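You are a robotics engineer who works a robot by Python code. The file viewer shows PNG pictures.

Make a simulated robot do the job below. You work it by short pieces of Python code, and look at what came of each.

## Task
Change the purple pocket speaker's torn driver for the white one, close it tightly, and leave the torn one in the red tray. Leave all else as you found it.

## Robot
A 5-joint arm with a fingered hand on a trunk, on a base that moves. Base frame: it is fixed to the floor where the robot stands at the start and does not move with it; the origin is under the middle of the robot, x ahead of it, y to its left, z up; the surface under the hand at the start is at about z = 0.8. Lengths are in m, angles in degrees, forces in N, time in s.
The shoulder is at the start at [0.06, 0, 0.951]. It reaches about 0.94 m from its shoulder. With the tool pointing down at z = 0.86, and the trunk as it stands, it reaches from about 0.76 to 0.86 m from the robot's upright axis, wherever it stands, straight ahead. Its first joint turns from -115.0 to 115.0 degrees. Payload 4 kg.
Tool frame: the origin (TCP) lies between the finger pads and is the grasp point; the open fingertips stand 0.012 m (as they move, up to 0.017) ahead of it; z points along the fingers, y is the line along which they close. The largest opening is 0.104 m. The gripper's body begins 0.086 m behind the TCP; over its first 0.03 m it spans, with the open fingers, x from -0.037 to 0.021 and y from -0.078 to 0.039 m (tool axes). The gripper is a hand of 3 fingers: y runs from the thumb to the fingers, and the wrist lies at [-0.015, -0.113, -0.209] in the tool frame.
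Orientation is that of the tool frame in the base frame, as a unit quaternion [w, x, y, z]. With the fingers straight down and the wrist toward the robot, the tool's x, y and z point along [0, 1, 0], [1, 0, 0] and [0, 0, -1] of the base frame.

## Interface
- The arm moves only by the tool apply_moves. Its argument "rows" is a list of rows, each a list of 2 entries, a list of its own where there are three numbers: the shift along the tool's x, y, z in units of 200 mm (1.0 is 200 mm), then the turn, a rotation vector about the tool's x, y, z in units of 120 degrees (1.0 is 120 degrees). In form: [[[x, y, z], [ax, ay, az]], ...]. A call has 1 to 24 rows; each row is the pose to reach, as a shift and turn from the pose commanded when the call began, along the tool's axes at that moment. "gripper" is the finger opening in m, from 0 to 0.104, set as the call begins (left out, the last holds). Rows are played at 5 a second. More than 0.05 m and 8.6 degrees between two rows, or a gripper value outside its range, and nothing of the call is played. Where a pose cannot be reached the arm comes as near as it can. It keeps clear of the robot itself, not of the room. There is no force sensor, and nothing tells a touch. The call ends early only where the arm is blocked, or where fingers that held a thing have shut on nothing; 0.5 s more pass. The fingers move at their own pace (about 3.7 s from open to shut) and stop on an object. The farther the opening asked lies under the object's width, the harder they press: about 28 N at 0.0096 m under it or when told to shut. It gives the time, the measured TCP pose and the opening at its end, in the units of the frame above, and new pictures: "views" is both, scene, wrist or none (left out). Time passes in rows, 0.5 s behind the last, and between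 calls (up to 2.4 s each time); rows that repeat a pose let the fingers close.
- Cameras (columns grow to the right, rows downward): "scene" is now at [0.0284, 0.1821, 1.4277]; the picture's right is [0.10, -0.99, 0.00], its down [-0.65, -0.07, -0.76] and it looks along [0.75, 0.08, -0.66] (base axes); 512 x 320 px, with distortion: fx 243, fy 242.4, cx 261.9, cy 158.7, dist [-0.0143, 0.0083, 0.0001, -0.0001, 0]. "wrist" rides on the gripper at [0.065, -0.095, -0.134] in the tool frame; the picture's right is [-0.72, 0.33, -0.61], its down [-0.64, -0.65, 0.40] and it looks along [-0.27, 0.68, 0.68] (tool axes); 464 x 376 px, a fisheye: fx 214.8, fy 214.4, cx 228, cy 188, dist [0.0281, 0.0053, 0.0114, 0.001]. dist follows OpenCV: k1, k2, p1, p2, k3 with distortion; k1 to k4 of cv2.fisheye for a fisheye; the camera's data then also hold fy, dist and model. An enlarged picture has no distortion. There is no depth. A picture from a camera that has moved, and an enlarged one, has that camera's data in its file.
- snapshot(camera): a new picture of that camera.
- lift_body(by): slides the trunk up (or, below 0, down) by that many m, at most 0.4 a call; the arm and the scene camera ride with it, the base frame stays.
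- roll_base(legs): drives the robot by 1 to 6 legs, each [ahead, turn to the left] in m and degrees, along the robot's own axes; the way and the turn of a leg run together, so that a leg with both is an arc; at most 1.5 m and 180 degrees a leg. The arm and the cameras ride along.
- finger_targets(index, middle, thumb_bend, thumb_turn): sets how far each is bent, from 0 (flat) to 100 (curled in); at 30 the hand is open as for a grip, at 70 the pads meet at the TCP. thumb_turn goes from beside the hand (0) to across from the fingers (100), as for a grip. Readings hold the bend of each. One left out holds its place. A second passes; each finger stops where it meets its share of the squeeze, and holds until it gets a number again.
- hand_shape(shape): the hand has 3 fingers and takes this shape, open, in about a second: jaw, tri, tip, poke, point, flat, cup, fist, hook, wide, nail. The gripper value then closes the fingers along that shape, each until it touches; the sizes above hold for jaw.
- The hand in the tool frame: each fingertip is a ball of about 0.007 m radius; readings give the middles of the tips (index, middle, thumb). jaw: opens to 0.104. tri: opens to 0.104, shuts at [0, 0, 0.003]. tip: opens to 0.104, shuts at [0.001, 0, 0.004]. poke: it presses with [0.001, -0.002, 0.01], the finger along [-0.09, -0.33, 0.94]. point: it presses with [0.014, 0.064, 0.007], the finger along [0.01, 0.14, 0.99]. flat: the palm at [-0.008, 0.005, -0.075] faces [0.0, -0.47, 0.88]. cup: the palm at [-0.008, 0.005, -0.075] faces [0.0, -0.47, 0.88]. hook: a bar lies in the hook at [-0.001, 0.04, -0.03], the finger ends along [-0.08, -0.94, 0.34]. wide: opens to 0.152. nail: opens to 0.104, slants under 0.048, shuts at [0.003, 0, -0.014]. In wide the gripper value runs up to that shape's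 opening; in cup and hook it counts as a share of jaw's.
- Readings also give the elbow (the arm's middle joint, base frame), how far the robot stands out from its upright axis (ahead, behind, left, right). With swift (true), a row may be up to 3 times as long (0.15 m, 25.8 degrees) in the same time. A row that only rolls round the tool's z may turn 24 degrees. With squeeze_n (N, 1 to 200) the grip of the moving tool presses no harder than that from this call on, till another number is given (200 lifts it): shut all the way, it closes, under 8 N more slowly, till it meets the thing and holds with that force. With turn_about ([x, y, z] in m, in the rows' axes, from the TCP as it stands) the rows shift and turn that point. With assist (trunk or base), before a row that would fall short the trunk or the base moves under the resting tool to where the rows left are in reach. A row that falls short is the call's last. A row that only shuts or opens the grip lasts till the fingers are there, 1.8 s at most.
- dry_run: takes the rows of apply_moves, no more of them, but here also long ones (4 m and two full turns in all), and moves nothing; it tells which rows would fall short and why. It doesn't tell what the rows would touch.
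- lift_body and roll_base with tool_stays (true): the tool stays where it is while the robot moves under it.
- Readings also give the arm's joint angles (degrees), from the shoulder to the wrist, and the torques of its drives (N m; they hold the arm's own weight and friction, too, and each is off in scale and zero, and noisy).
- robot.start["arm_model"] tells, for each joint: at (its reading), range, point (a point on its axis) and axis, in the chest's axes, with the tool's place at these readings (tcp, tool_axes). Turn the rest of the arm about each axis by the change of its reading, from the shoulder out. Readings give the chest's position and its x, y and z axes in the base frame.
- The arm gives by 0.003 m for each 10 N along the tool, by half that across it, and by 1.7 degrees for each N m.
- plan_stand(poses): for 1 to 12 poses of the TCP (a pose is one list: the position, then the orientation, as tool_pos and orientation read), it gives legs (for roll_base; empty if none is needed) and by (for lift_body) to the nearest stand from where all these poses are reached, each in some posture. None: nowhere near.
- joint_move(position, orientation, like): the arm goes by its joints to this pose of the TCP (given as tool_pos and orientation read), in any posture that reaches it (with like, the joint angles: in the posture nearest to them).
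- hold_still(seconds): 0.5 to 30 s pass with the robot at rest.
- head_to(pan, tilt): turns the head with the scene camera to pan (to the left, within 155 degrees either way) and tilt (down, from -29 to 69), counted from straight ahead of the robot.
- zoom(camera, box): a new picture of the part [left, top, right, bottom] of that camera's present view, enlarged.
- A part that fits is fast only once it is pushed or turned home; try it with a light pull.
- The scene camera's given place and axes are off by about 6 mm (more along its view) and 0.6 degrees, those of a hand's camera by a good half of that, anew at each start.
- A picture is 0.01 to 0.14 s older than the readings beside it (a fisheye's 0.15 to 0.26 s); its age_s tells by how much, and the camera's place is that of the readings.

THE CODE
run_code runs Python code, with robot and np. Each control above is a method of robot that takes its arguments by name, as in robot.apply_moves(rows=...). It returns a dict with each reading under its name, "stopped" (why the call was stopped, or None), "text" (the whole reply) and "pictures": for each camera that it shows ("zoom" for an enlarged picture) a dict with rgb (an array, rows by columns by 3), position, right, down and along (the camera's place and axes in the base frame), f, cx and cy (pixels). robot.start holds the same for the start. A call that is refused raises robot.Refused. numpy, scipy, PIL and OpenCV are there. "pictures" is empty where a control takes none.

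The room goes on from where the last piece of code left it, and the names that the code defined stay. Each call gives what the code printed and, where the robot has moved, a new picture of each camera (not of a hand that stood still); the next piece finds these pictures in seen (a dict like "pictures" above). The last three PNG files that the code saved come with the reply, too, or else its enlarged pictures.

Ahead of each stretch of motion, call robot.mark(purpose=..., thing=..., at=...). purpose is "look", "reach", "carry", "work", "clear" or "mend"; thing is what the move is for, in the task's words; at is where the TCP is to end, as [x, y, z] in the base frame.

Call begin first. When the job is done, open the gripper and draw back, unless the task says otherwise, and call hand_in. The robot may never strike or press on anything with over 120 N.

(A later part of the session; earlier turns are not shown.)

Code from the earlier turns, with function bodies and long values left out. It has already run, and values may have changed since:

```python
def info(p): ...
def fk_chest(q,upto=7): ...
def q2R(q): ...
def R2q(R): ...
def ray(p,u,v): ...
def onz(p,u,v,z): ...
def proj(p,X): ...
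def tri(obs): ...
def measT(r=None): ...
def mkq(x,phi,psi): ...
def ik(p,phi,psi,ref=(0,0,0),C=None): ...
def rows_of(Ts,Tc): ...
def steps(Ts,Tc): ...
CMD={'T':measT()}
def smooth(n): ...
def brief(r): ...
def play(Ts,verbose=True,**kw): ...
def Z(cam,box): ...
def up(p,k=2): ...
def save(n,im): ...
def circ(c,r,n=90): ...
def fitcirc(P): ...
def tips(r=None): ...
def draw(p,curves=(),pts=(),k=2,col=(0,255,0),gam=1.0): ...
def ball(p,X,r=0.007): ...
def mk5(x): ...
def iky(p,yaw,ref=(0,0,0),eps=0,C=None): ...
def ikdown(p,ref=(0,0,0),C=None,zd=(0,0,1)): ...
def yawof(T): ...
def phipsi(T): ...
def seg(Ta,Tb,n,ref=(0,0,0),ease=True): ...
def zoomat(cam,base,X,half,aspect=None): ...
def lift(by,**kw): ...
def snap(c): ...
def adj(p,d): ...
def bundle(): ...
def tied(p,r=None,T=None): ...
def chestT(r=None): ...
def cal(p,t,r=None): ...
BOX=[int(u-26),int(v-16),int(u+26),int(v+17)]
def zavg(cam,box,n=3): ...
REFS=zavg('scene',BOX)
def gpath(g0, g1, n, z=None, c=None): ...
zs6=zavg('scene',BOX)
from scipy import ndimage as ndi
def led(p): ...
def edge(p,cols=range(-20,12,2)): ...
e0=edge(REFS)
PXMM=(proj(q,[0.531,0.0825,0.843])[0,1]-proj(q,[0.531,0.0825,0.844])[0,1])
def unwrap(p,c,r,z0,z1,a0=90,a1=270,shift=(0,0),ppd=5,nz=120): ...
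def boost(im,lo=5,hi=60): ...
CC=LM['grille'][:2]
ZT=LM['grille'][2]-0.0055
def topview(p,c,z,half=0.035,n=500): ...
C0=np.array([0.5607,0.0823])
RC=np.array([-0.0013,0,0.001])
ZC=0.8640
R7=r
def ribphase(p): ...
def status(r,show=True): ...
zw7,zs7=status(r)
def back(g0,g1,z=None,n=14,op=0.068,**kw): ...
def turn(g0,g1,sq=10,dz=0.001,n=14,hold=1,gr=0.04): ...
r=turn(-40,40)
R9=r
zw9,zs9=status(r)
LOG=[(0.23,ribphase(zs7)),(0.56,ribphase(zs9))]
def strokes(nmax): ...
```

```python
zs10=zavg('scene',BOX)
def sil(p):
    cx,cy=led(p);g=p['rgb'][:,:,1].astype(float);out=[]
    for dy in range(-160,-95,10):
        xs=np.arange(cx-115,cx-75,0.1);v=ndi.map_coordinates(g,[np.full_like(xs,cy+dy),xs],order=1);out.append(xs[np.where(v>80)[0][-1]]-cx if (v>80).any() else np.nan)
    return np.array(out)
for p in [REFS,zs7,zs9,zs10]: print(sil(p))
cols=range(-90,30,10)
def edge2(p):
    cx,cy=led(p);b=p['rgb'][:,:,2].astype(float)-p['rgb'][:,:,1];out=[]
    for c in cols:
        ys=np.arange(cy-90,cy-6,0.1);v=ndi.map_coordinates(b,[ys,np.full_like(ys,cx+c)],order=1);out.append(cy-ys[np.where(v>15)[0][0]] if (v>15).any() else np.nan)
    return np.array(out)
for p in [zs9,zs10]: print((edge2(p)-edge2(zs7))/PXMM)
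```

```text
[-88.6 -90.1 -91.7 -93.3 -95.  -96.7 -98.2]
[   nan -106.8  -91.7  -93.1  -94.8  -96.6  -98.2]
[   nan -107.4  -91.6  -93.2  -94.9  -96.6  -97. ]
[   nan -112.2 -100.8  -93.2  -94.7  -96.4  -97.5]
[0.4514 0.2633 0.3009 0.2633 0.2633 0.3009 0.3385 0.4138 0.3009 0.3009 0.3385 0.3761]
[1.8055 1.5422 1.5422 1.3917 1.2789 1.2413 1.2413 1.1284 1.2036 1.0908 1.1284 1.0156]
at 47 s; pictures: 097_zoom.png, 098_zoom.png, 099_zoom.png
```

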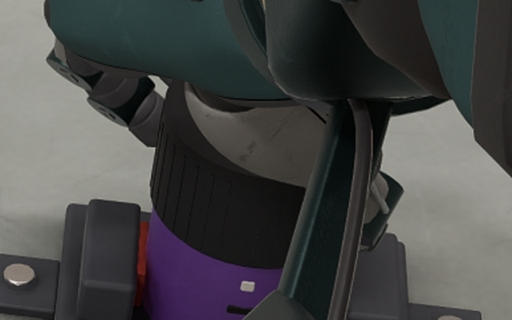

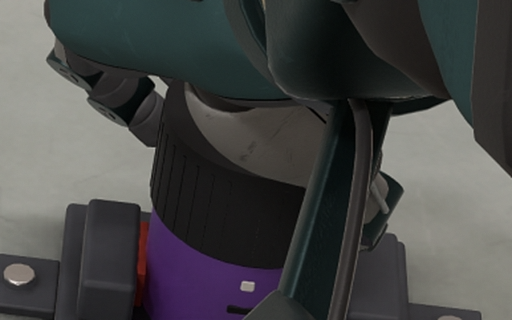

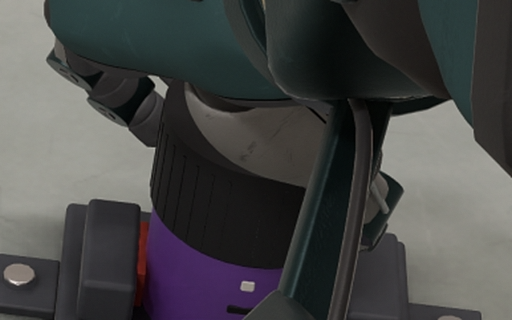

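```python
Tz,qz,_=ikdown([*C0,ZC],RC);Y0=yawof(Tz);print(Y0)
r=back(40,0,n=8,views='both');brief(r);R11=r;zw11,zs11=status(r)
print((edge2(zs11)-edge2(zs7))/PXMM,sil(zs11))
```

```text
7.809949403455544
err pos [ 0.0001 -0.002  -0.0017] rot [-0.0864  0.0753  0.1063]
stopped : None
time_s : 49.9
tool_pos : [0.5606, 0.0816, 0.8633]
orientation : [0.0, 0.658, 0.753, 0.001]
finger_gap : 0.0696
bend : [44.0, 43.0, 43.0, 99.0]
fingertips : [[0.006, 0.0409, 0.0038], [-0.0113, 0.0415, 0.0046], [-0.0004, -0.041, 0.0035]]
joint angles : [-7.7, 1.1, 0.0, 106.6, 0.0, 35.2, 0.1]
joint torques : [0.45, -14.85, -0.73, -5.93, 0.09, -0.71, 0.24]
chest position : [-0.0, -0.0007, 0.8053]
robot x, y, heading : [-0.0003, 0.0035, 0.1]
rise mm [1.28 1.2  1.32 1.28 1.28 1.28 1.24 1.17 1.24 1.2  1.28 1.13 1.05 1.2  1.2  1.28] rib phase 4.484597014939723 ref 5.280668996022172
[[0.6003 0.093  0.8596]
 [0.6032 0.076  0.8587]
 [0.52   0.0757 0.8597]] (array([0.5616, 0.0776]), np.float64(0.04164810610811206), np.float64(3.6068901805205796e-16))
[1.6926 1.4669 1.3917 1.2413 1.2789 1.1284 1.0908 1.0532 1.0908 1.0156 0.7899    nan] [-88.3 -89.8 -91.4 -93.  -94.9 -96.5 -97.6]
at 50 s; pictures: scene, wrist, a.png, b.png
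```

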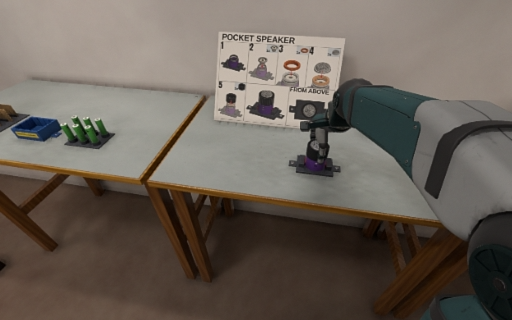

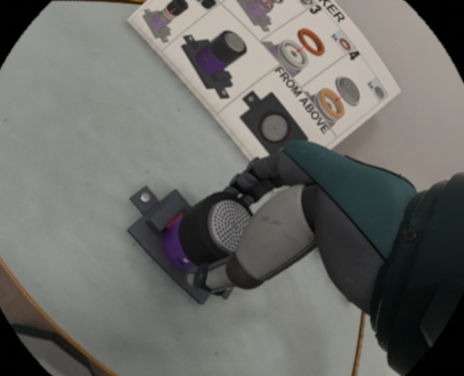

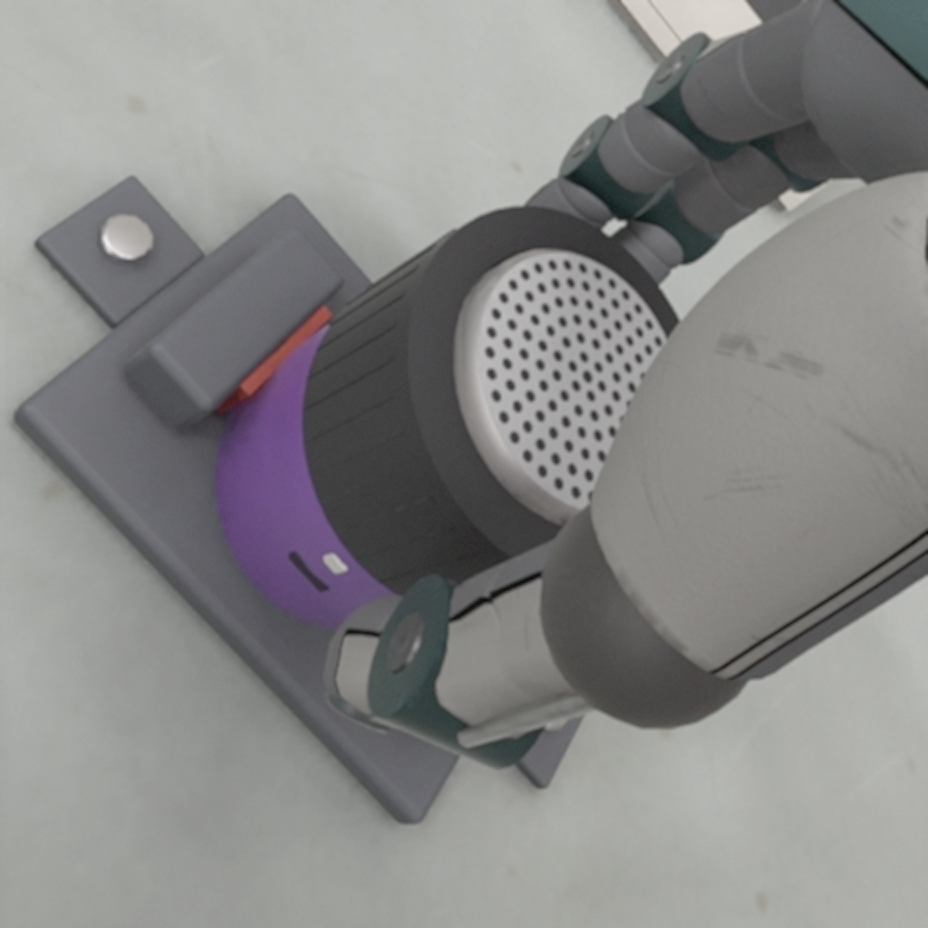

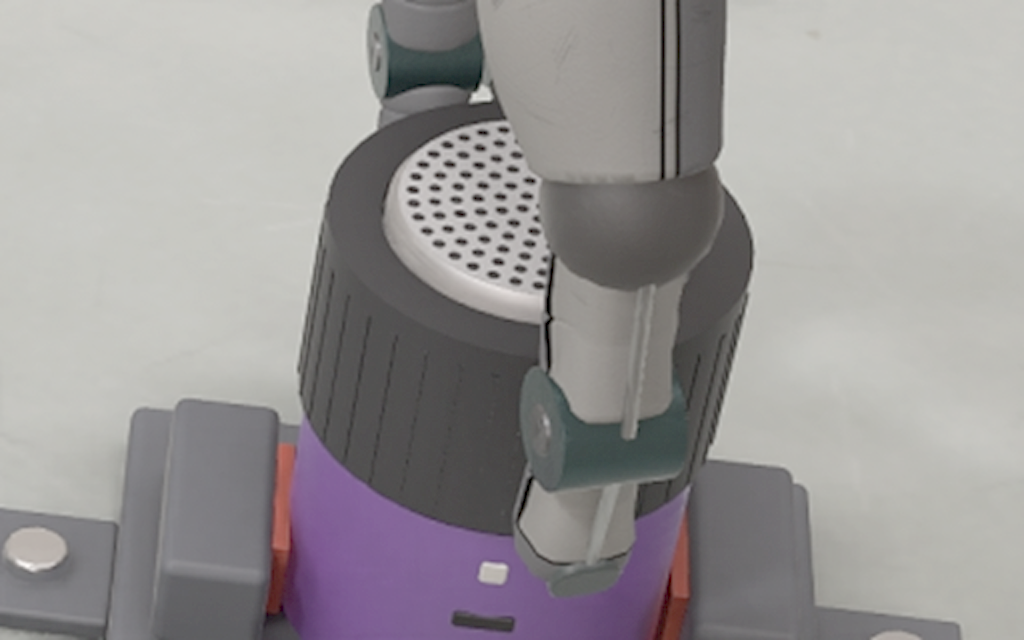

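```python
def down(p,ref=None): return ikdown(np.array(p,float),RC if ref is None else ref)[0]
robot.mark(purpose='carry',thing='black collar of the pocket speaker',at=[0.55,0.25,0.82])
Ts=[CMD['T'].copy()]*2+[down([*C0,ZC+d]) for d in (0.002,0.004)]
r=play(Ts,gripper=0.04,squeeze_n=8,views='both');R12=r;zw12,zs12=status(r)
print((edge2(zs12)-edge2(zs7))/PXMM,sil(zs12))
```

```text
stopped : None
time_s : 51.4
tool_pos : [0.5602, 0.0834, 0.8645]
orientation : [0.001, 0.657, 0.754, -0.001]
finger_gap : 0.0521
bend : [50.0, 50.0, 50.0, 100.0]
fingertips : [[0.0052, 0.0327, 0.0041], [-0.0117, 0.0331, 0.0033], [-0.0001, -0.0355, 0.0032]]
joint angles : [-7.7, 1.1, 0.0, 106.4, 0.0, 35.5, -0.1]
joint torques : [-0.83, -19.99, -0.54, -8.34, 0.06, -0.83, 0.37]
chest position : [0.0004, -0.0006, 0.8057]
robot x, y, heading : [-0.0003, 0.0035, 0.1]
err pos [-0.0003 -0.0002 -0.0045] rot [ 0.011  -0.1617 -0.0553]
rise mm [1.24 1.28 1.35 1.35 1.43 1.32 1.32 1.28 1.24 1.2  1.28 1.24 1.13 1.2  1.2  1.28] rib phase 3.632212750030476 ref 5.280668996022172
[[0.5919 0.093  0.8604]
 [0.5946 0.0763 0.8612]
 [0.525  0.0784 0.8613]] (array([0.5599, 0.0793]), np.float64(0.03483742017855607), np.float64(1.1263615323016355e-15))
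[1.6926 1.5422 1.4669 1.4293 1.3165 1.2036 1.2036 1.1284 1.1284 1.0532 1.0908 0.978 ] [-88.5 -90.  -91.7 -93.1 -94.9 -96.7 -97.7]
at 51 s; pictures: scene, wrist, a.png, b.png
```

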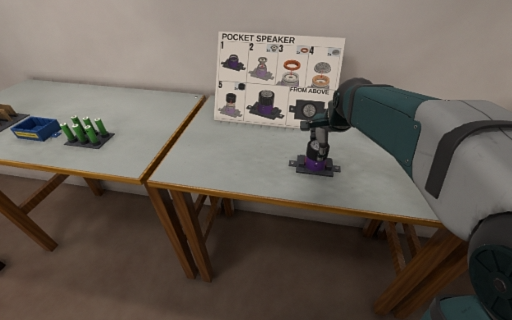

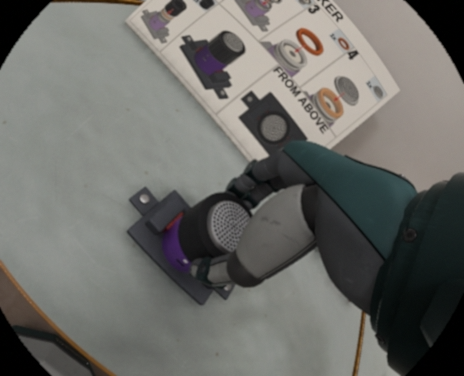

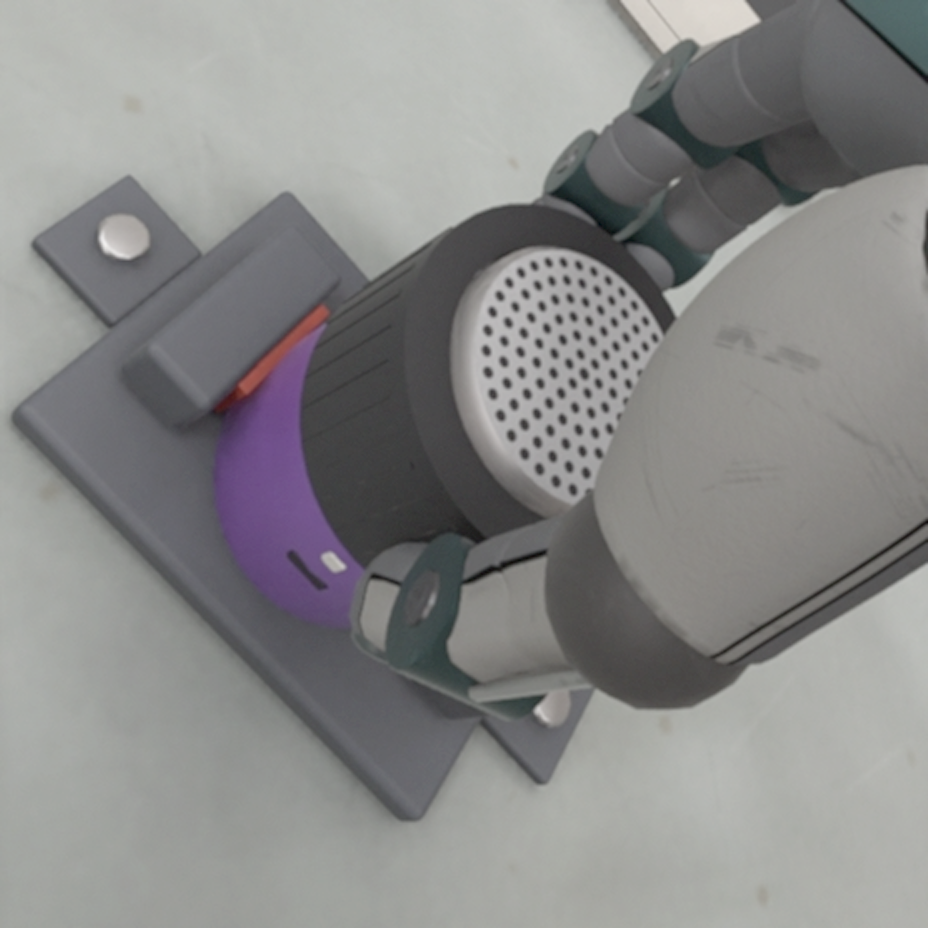

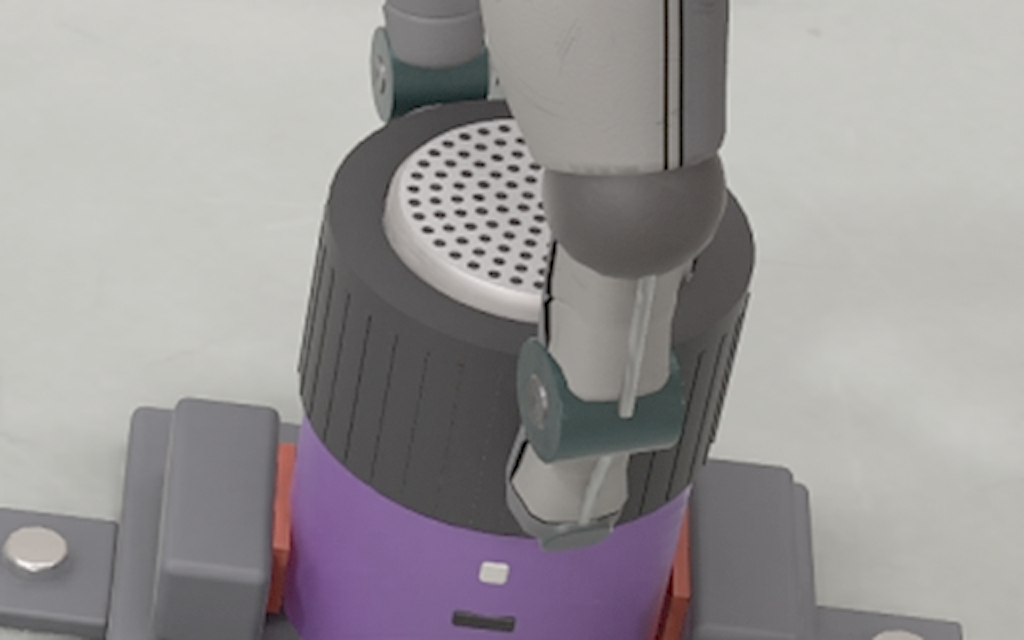

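```python
robot.mark(purpose='work',thing='unscrew the black collar of the pocket speaker',at=[float(C0[0]),float(C0[1]),0.865])
Ts=gpath(0,40,7,z=ZC+0.0015)
r=play(Ts,squeeze_n=10,views='both');zw,zs=status(r)
print((edge2(zs)-edge2(zs7))/PXMM,sil(zs))
```

```text
stopped : None
time_s : 53.1
tool_pos : [0.5593, 0.0836, 0.865]
orientation : [0.272, 0.344, 0.893, -0.105]
finger_gap : 0.0511
bend : [50.0, 50.0, 50.0, 100.0]
fingertips : [[0.0052, 0.0327, 0.0041], [-0.0103, 0.0328, 0.0046], [0.0016, -0.0341, 0.0034]]
joint angles : [-11.3, -4.5, 0.0, 117.0, 0.0, 19.0, -48.1]
joint torques : [0.09, -14.11, -0.5, -6.53, 0.05, -0.6, 0.18]
chest position : [0.0001, -0.0005, 0.8059]
robot x, y, heading : [-0.0003, 0.0035, 0.1]
err pos [-0.0002  0.0002 -0.0006] rot [-0.008  -0.0425 -0.0524]
rise mm [1.24 1.2  1.32 1.32 1.35 1.32 1.28 1.2  1.28 1.24 1.28 1.2  1.09 1.24 1.24 1.24] rib phase 1.7599186722356137 ref 5.280668996022172
[[0.5797 0.1092 0.8587]
 [0.5896 0.1005 0.8669]
 [0.5368 0.0579 0.8613]] (array([0.5625, 0.08  ]), np.float64(0.03388057443725118), np.float64(5.829772186968666e-16))
[1.9559 1.7679 1.6174 1.4293 1.3165 1.2413 1.2036 1.1284 1.2036 1.166  1.166  1.0532] [-114.3 -104.3  -91.7  -93.2  -94.7  -96.4  -96.5]
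at 53 s; pictures: scene, wrist, a.png, b.png
```

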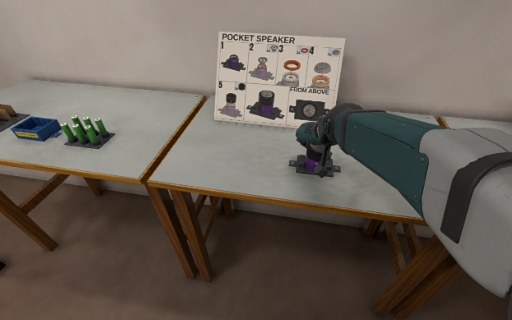

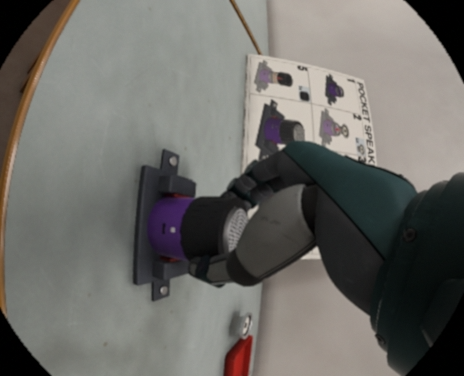

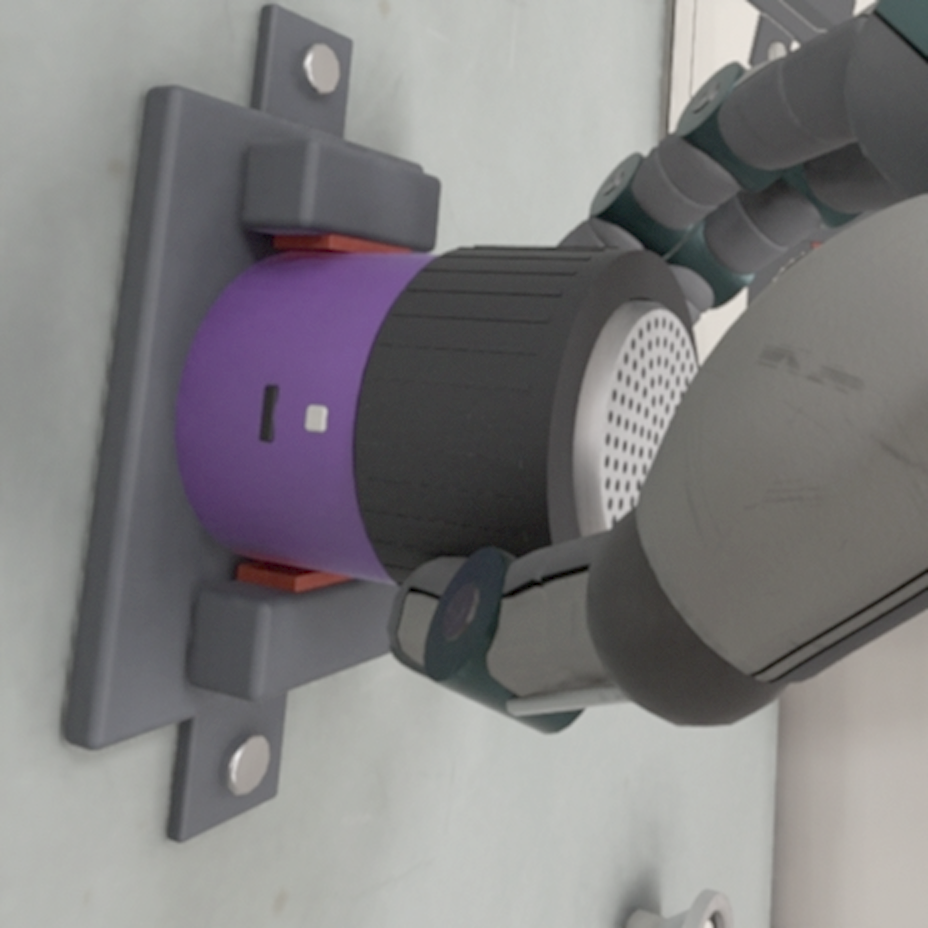

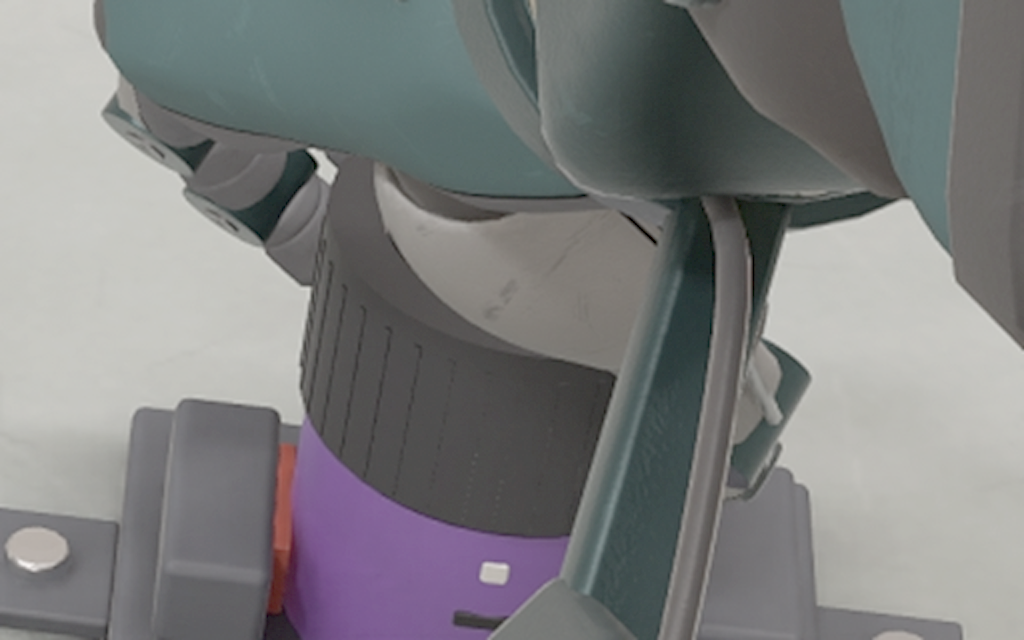

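```python
zs13=zs;zw13=zw;R13=r
L=[unwrap(cal(p,'s'),CC,0.0293,ZT-0.037,ZT+0.005,a0=95,a1=195,ppd=2.5,nz=630) for p in [REFS,zs7,zs9,zs10,zs13]]
save('a.png',boost(np.hstack(L),5,70))
L=[unwrap(cal(p,'w',rr),CC,0.0293,ZT-0.037,ZT+0.005,a0=125,a1=215,ppd=4,nz=630) for p,rr in [(zw7,R7),(zw9,R9),(zw13,R13)]]
save('b.png',boost(np.hstack(L),5,90))
```

```text
at 53 s; pictures: a.png, b.png
```

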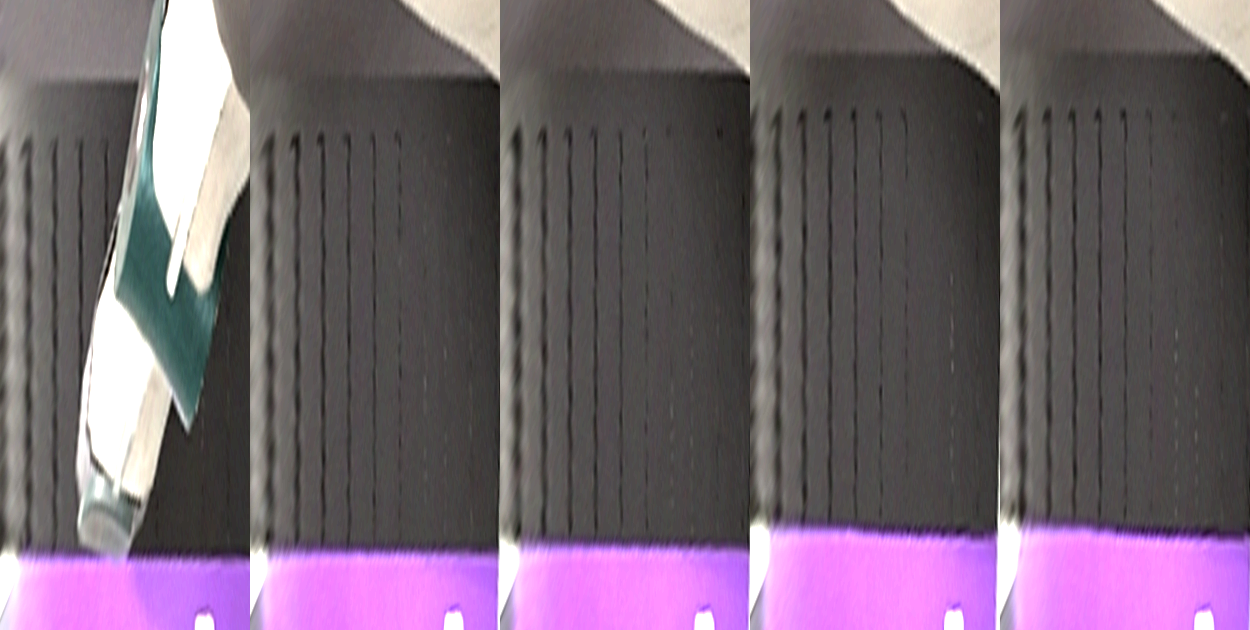

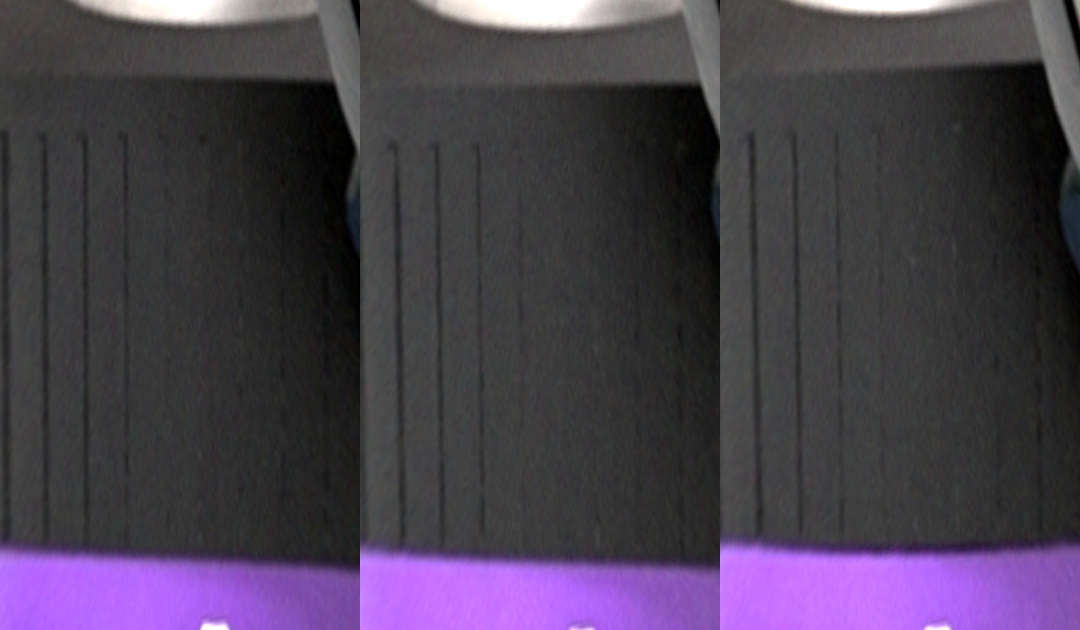

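```python
LEDX=None
def ledshift(p):
    global LEDX
    if LEDX is None:
        q=cal(REFS,'s');cx,cy=led(REFS);d=ray(q,cx+.5,cy+.5);t=(CC[0]-0.027-q['position'][0])/d[0];LEDX=q['position']+t*d
    return np.array(led(p))+.5-proj(cal(p,'s'),LEDX)[0]
def topz(p,a0=110,a1=165):
    U=unwrap(cal(p,'s'),CC,0.029,ZT-0.003,ZT+0.008,a0=a0,a1=a1,ppd=2,nz=221,shift=ledshift(p)).astype(float).mean(2)
    v=np.median(U,1);v=np.minimum(v,np.median(v[-30:])+16);g=-np.gradient(ndi.gaussian_filter1d(v,5));i=np.argmax(g[10:-10])+10
    return 8-i*0.05
t0=topz(REFS);print([round(topz(p)-t0,2) for p in [REFS,zs6,zs7,zs9,zs10,zs11,zs12,zs13]])
LOG=[topz(zs13)-t0]
def strokes(nmax):
    global zw,zs,r
    for i in range(nmax):
        r=back(40,-40,z=ZC+0.001)
        if r['stopped']: break
        r=turn(-40,40,sq=8,dz=0.0015);zw,zs=status(r)
        rise=topz(zs)-t0;d=rise-LOG[-1];LOG.append(rise);print('== stroke',len(LOG),'rise',rise,'d',d)
        if r['stopped'] or not 0.2<d<0.5: break
strokes(2)
```

```text
[np.float64(0.0), np.float64(7.7), np.float64(0.25), np.float64(0.55), np.float64(1.65), np.float64(1.65), np.float64(1.7), np.float64(1.8)]
err pos [-0.0008 -0.0012 -0.0002] rot [-0.263   0.1025  0.0258]
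stopped : None
time_s : 61.0
tool_pos : [0.5587, 0.0849, 0.8663]
orientation : [0.27, 0.346, 0.892, -0.104]
finger_gap : 0.0521
bend : [50.0, 50.0, 50.0, 100.0]
fingertips : [[0.0069, 0.0324, 0.0043], [-0.0115, 0.0328, 0.0036], [0.0012, -0.0336, 0.0028]]
joint angles : [-11.4, -4.5, 0.0, 116.7, 0.0, 19.4, -48.0]
joint torques : [2.41, -12.12, -0.75, -6.54, 0.08, -1.11, 0.05]
chest position : [-0.0011, 0.0006, 0.8071]
robot x, y, heading : [-0.0003, 0.0035, 0.1]
err pos [-0.0008  0.0015 -0.0003] rot [0.0429 0.1945 0.1988]
rise mm [1.28 1.28 1.32 1.32 1.39 1.39 1.35 1.28 1.32 1.28 1.28 1.28 1.13 1.24 1.24 1.28] rib phase 5.2791043415899495 ref 5.280668996022172
[[0.5781 0.1111 0.8589]
 [0.5894 0.1013 0.8697]
 [0.5365 0.0597 0.8633]] (array([0.5622, 0.0814]), np.float64(0.0336683373598359), np.float64(3.7585497392053193e-16))
== stroke 2 rise 2.1500000000000004 d 0.35000000000000053
err pos [-0.0022 -0.     -0.0012] rot [-0.0676  0.0733 -0.0754]
stopped : None
time_s : 69.0
tool_pos : [0.5581, 0.0836, 0.866]
orientation : [0.272, 0.344, 0.893, -0.105]
finger_gap : 0.0521
bend : [49.0, 49.0, 50.0, 99.0]
fingertips : [[0.0061, 0.0338, 0.0037], [-0.0105, 0.0341, 0.0038], [0.0011, -0.0338, 0.003]]
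joint angles : [-11.3, -4.6, 0.0, 116.8, 0.0, 19.4, -48.1]
joint torques : [1.65, -11.53, -0.39, -5.13, 0.1, -0.55, 0.27]
chest position : [-0.0009, 0.0004, 0.8071]
robot x, y, heading : [-0.0003, 0.0035, 0.1]
err pos [-0.0014  0.0002 -0.0006] rot [-0.008  -0.0425 -0.0524]
rise mm [1.28 1.28 1.32 1.32 1.35 1.35 1.35 1.28 1.32 1.28 1.32 1.28 1.13 1.28 1.28 1.28] rib phase 7.745538208432789 ref 5.280668996022172
[[0.5786 0.1107 0.8595]
 [0.589  0.1016 0.8687]
 [0.536  0.058  0.8629]] (array([0.5618, 0.0807]), np.float64(0.03434227296746229), np.float64(8.388603301089439e-16))
== stroke 3 rise 2.3499999999999996 d 0.1999999999999993
at 69 s; pictures: scene, wrist, a.png, b.png
```

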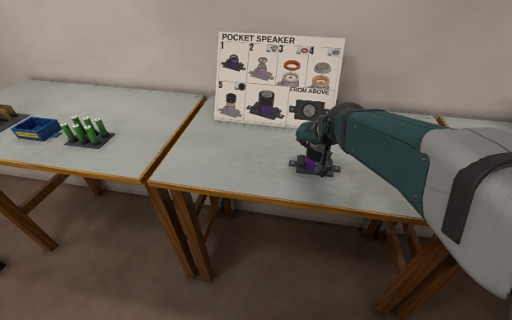

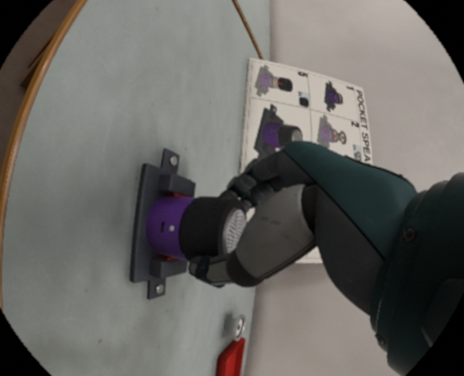

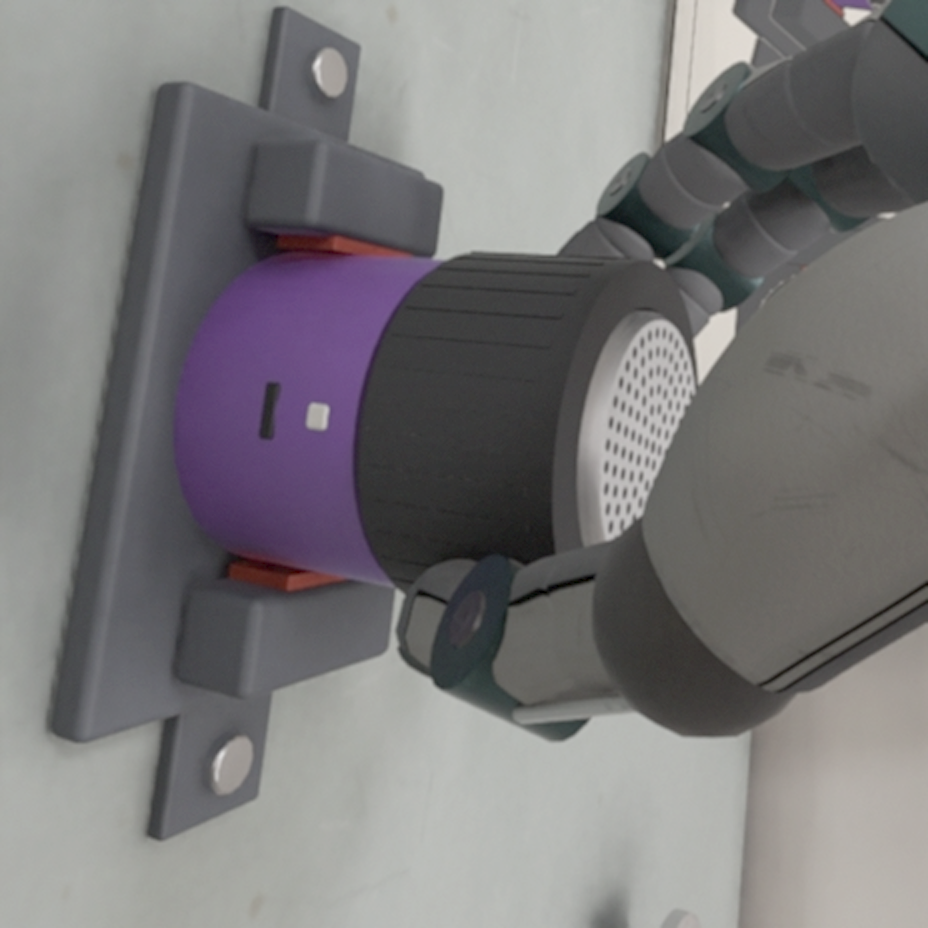

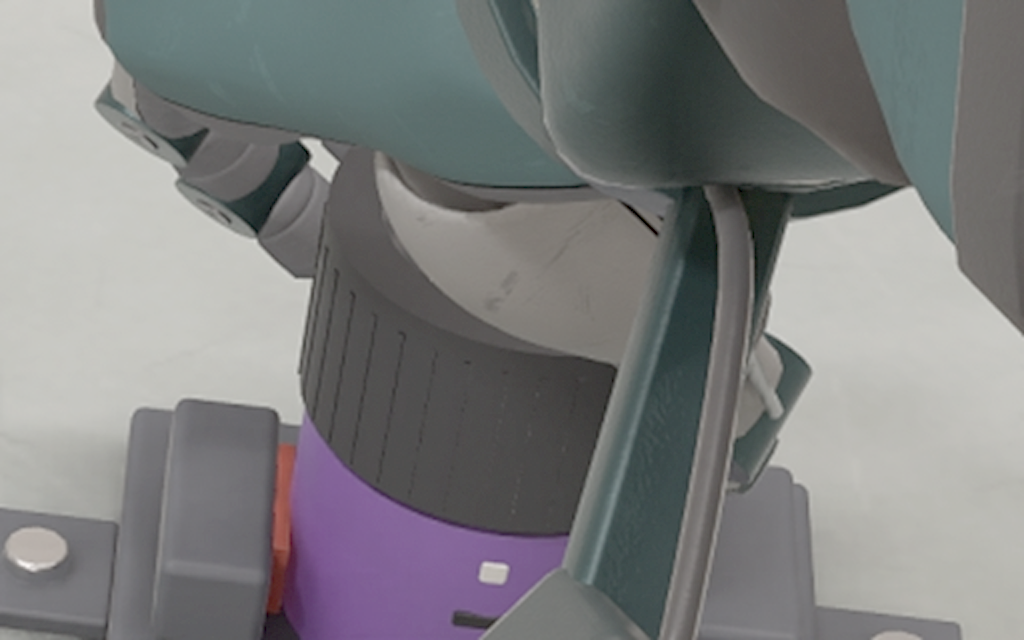

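```python
print((edge2(zs)-edge2(zs7))/PXMM,sil(zs),topz(zs,105,125)-t0,topz(zs,145,165)-t0)
strokes(1)
print((edge2(zs)-edge2(zs7))/PXMM,sil(zs),topz(zs,105,125)-t0,topz(zs,145,165)-t0)
```

```text
[2.7458 2.3697 1.9183 1.5798 1.5046 1.3917 1.3541 1.3165 1.4669 1.3917 1.2413 1.2036] [-113.2 -102.4  -91.5  -93.   -94.6  -96.3  -97.7] 2.0999999999999996 6.9
err pos [ 0.001  -0.     -0.0009] rot [ 0.0683 -0.1346 -0.1375]
stopped : None
time_s : 77.0
tool_pos : [0.5576, 0.0836, 0.8665]
orientation : [0.271, 0.345, 0.892, -0.105]
finger_gap : 0.0517
bend : [50.0, 49.0, 50.0, 100.0]
fingertips : [[0.0068, 0.0336, 0.004], [-0.011, 0.033, 0.0039], [0.0012, -0.0344, 0.0031]]
joint angles : [-11.4, -4.6, 0.0, 116.8, 0.0, 19.4, -48.0]
joint torques : [1.54, -11.47, -0.59, -5.93, 0.05, -0.7, 0.14]
chest position : [-0.001, 0.0005, 0.8071]
robot x, y, heading : [-0.0003, 0.0035, 0.1]
err pos [-0.0019  0.0002 -0.0001] rot [0.0746 0.0407 0.0773]
rise mm [1.32 1.32 1.32 1.32 1.35 1.35 1.39 1.28 1.39 1.35 1.35 1.35 1.17 1.28 1.28 1.35] rib phase 2.448059373891379 ref 5.280668996022172
[[0.5777 0.1108 0.8594]
 [0.5882 0.1004 0.8694]
 [0.535  0.0577 0.8633]] (array([0.5594, 0.0817]), np.float64(0.034290208821519993), np.float64(6.940512790303423e-16))
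== stroke 4 rise 2.8 d 0.4500000000000002
[3.1972 2.5954 2.4073 1.9559 1.8807 1.8431 1.6926 1.4669 1.4669 1.4669 1.4293 1.3541] [   nan -106.8  -91.3  -93.1  -94.6  -96.1  -96.2] 2.75 6.45
at 77 s; pictures: scene, wrist, a.png, b.png
```

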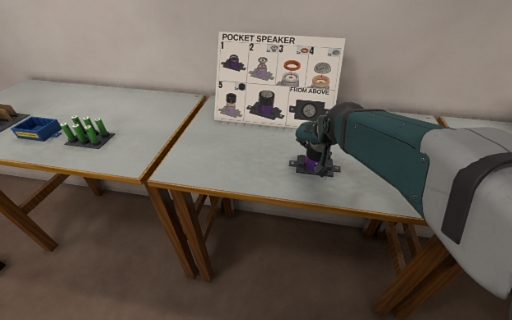

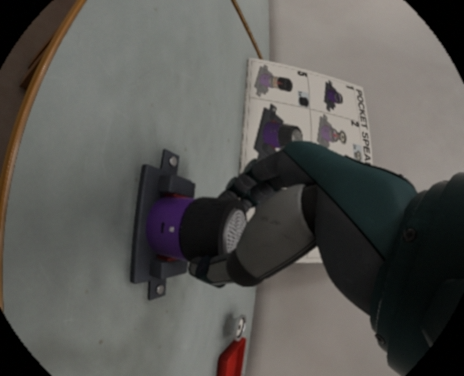

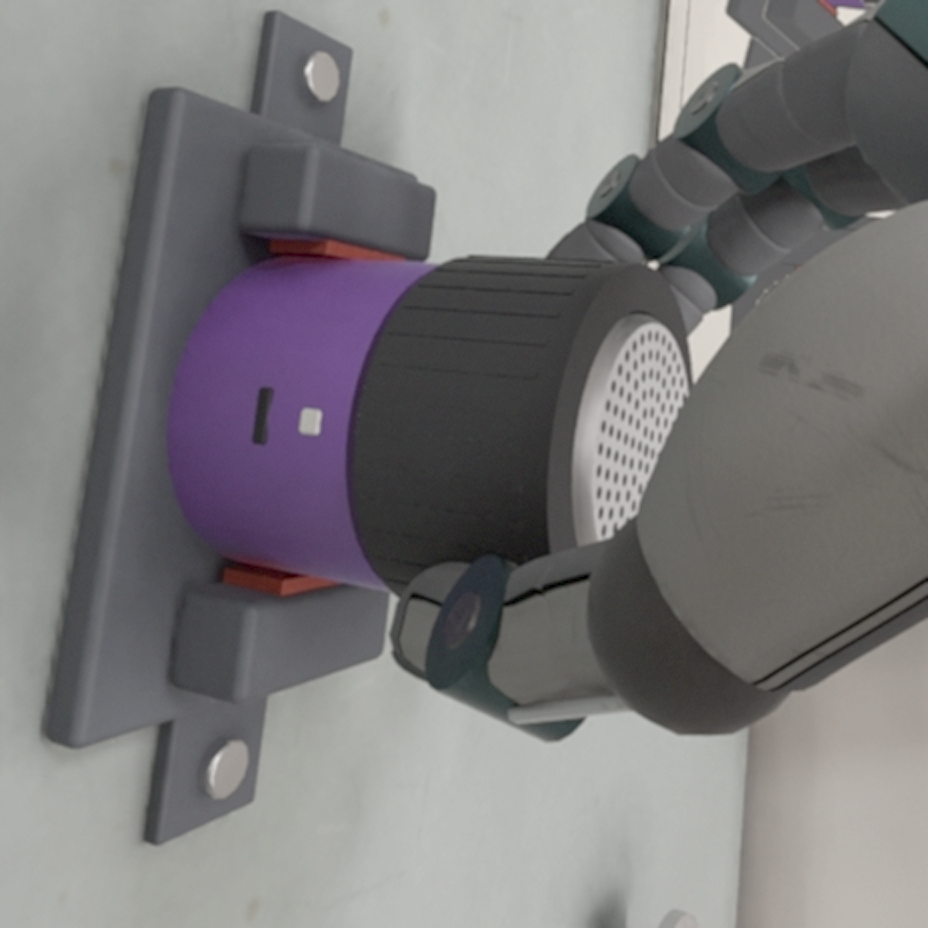

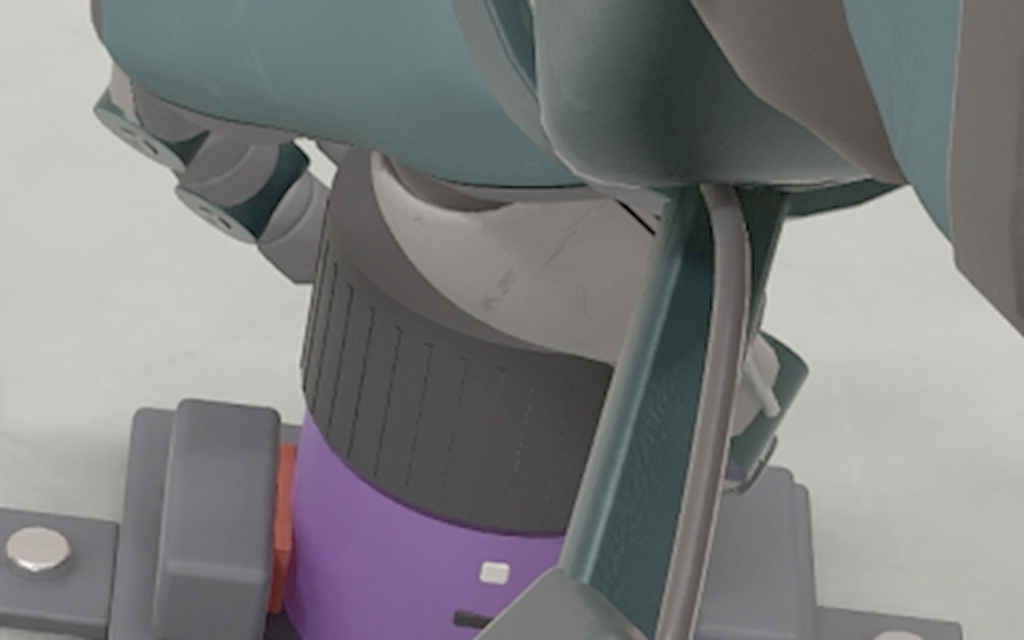

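```python
def topz2(p): return topz(p,108,140)-topz(REFS,108,140)
def strokes(nmax):
    global zw,zs,r
    for i in range(nmax):
        r=back(40,-40,z=ZC+0.0015)
        if r['stopped']: break
        r=turn(-40,40,sq=8,dz=0.0015);zw,zs=status(r)
        rise=topz2(zs);d=rise-LOG[-1];LOG.append(rise);print('== stroke',len(LOG),'rise',rise,'d',d,sil(zs))
        if r['stopped'] or not 0.15<d<0.5 or abs(sil(zs)[4]+94.7)>0.6: break
LOG[-1]=topz2(zs);print(LOG)
strokes(2)
```

```text
[np.float64(1.7999999999999998), np.float64(2.1500000000000004), np.float64(2.3499999999999996), np.float64(2.75)]
err pos [ 0.0017 -0.0004 -0.0019] rot [-0.1979  0.1721  0.1517]
stopped : None
time_s : 84.9
tool_pos : [0.5595, 0.0851, 0.8651]
orientation : [0.27, 0.345, 0.893, -0.105]
finger_gap : 0.0521
bend : [50.0, 50.0, 50.0, 100.0]
fingertips : [[0.0067, 0.0331, 0.004], [-0.0116, 0.0335, 0.004], [-0.0004, -0.0358, 0.003]]
joint angles : [-11.3, -4.4, 0.0, 116.5, 0.0, 19.6, -47.9]
joint torques : [2.41, -12.58, -0.67, -5.89, 0.08, -0.63, 0.14]
chest position : [-0.0009, 0.0006, 0.8071]
robot x, y, heading : [-0.0003, 0.0035, 0.1]
err pos [ 0.      0.0017 -0.002 ] rot [0.102  0.174  0.0258]
rise mm [1.39 1.35 1.32 1.35 1.39 1.35 1.39 1.28 1.35 1.35 1.39 1.39 1.2  1.32 1.32 1.39] rib phase 9.307236007715673 ref 5.280668996022172
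[[0.5793 0.1118 0.858 ]
 [0.5908 0.1019 0.8682]
 [0.5369 0.0573 0.8629]] (array([0.5627, 0.0809]), np.float64(0.03504794114009293), np.float64(4.544666512730366e-16))
== stroke 5 rise 3.1500000000000004 d 0.40000000000000036 [   nan -104.6  -91.4  -93.2  -94.7  -96.2  -96.2]
err pos [-0.0006 -0.0005 -0.001 ] rot [-0.2103  0.0069  0.0426]
stopped : None
time_s : 93.0
tool_pos : [0.5584, 0.0851, 0.8673]
orientation : [0.271, 0.345, 0.893, -0.104]
finger_gap : 0.0521
bend : [50.0, 50.0, 50.0, 100.0]
fingertips : [[0.007, 0.0326, 0.0041], [-0.0108, 0.0344, 0.0049], [0.0002, -0.033, 0.003]]
joint angles : [-11.4, -4.7, 0.0, 116.8, 0.0, 19.4, -48.0]
joint torques : [2.1, -13.03, -0.58, -6.63, 0.07, -0.93, 0.1]
chest position : [-0.0009, 0.0006, 0.8071]
robot x, y, heading : [-0.0003, 0.0035, 0.1]
err pos [-0.0011  0.0017  0.0002] rot [-0.0397  0.1112  0.0689]
rise mm [1.47 1.43 1.35 1.39 1.47 1.39 1.43 1.32 1.39 1.39 1.39 1.39 1.2  1.32 1.32 1.39] rib phase 9.276413142932903 ref 5.280668996022172
[[0.5777 0.1116 0.86  ]
 [0.5902 0.1027 0.8693]
 [0.5373 0.0597 0.8647]] (array([0.5646, 0.0801]), np.float64(0.03410845633482246), np.float64(1.3286970242891967e-17))
== stroke 6 rise 3.4000000000000004 d 0.25 [   nan -106.9  -91.5  -93.4  -94.8  -96.4  -96.5]
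at 93 s; pictures: scene, wrist, a.png, b.png
```

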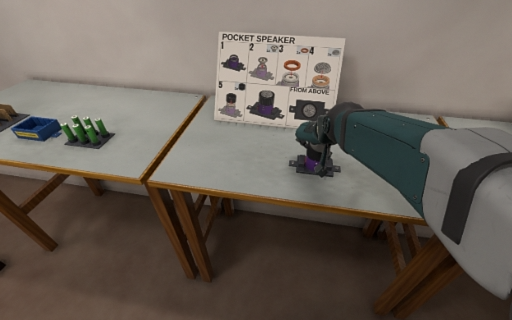

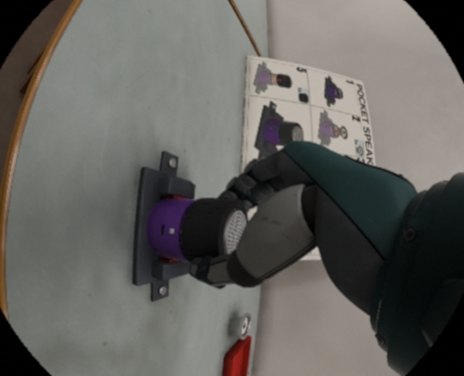

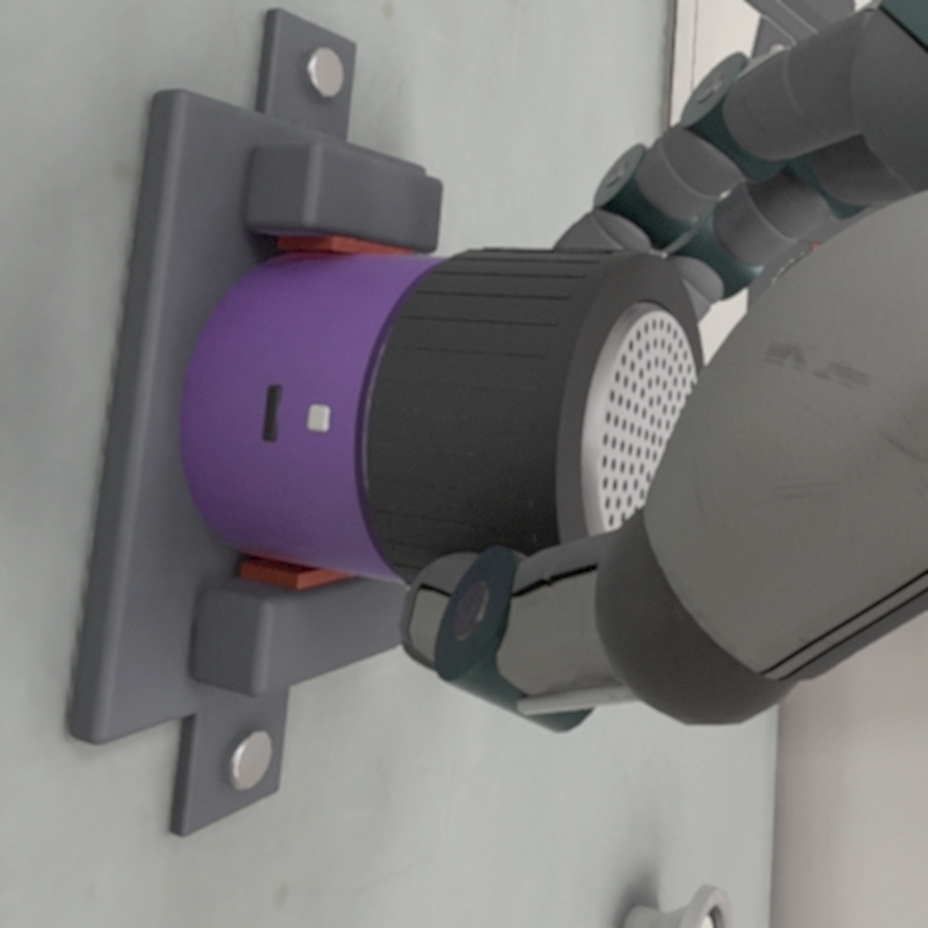

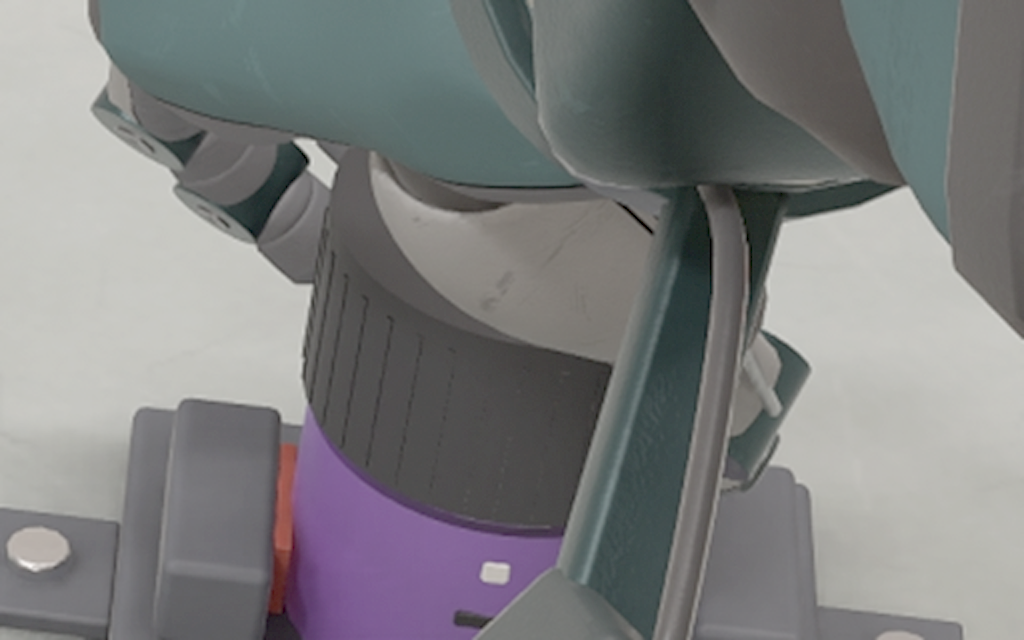

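```python
def turn(g0,g1,sq=10,dz=0.001,n=14,hold=1,gr=0.04):
    zc=(CMD['T']@np.r_[RC,1])[2]
    Ts=[CMD['T'].copy()]*hold+gpath(g0,g1,n,z=(zc,zc+dz));assert steps(Ts,CMD['T']).max(0)[1]<8.5
    r=play(Ts,gripper=gr,squeeze_n=sq,views='both',verbose=False);print(r['joint torques'],r['finger_gap'],r['fingertips']);return r
def status(r,show=True):
    W=r['pictures']['wrist'] if 'wrist' in r['pictures'] else snap('wrist')
    zw=zoomat('wrist',W,[*C0,0.85],80);zs=zavg('scene',BOX)
    print('rib phase',round(ribphase(zs),1))
    if show: save('a.png',draw(zw,gam=0.6));save('b.png',draw(zs,gam=0.5))
    return zw,zs
def strokes(nmax):
    global zw,zs,r
    for i in range(nmax):
        r=back(40,-40,z=ZC+LOG[-1]/1000-0.0015)
        if r['stopped']: break
        r=turn(-40,40,sq=8,dz=0.0015);zw,zs=status(r)
        rise=topz2(zs);d=rise-LOG[-1];LOG.append(rise);print('== stroke',len(LOG),'rise',rise,'d',d,sil(zs))
        if r['stopped'] or not 0.15<d<0.5 or abs(sil(zs)[4]+94.7)>0.6: break
strokes(3)
```

```text
err pos [ 0.0007  0.0002 -0.0016] rot [ 0.0212 -0.1482  0.0109]
err pos [-0.0006  0.0009 -0.0015] rot [ 0.0351 -0.0617  0.0893]
[1.93, -11.96, -0.54, -5.79, 0.07, -0.5, 0.1] 0.0516 [[0.0067, 0.033, 0.0034], [-0.0105, 0.0326, 0.0049], [0.0, -0.0347, 0.0025]]
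rib phase 6.6
== stroke 7 rise 3.7 d 0.2999999999999998 [-114.3 -103.6  -91.4  -93.1  -94.6  -95.6  -96.4]
err pos [ 0.0001 -0.0002 -0.0002] rot [-0.098   0.0901  0.0202]
err pos [ 0.      0.001  -0.0001] rot [ 0.0314  0.0597 -0.0644]
[0.48, -12.33, -0.6, -6.18, 0.05, -0.92, 0.14] 0.0518 [[0.0062, 0.0325, 0.0037], [-0.0097, 0.0339, 0.0042], [0.0016, -0.0336, 0.0028]]
rib phase 6.7
== stroke 8 rise 4.0 d 0.2999999999999998 [-111.8 -100.7  -91.6  -93.1  -94.7  -95.8  -95.6]
err pos [ 0.0008  0.001  -0.0017] rot [-0.0676  0.0733 -0.0754]
err pos [-0.0019  0.0018 -0.0016] rot [0.0625 0.0717 0.0378]
[2.62, -12.09, -0.77, -6.16, 0.05, -0.74, 0.08] 0.0519 [[0.0068, 0.0333, 0.0034], [-0.0114, 0.0332, 0.0042], [0.0003, -0.0346, 0.0028]]
rib phase 9.7
== stroke 9 rise 4.4 d 0.40000000000000036 [-114.9 -103.9  -91.5  -93.1  -94.9  -96.5  -95.7]
at 117 s; pictures: scene, wrist, a.png, b.png
```

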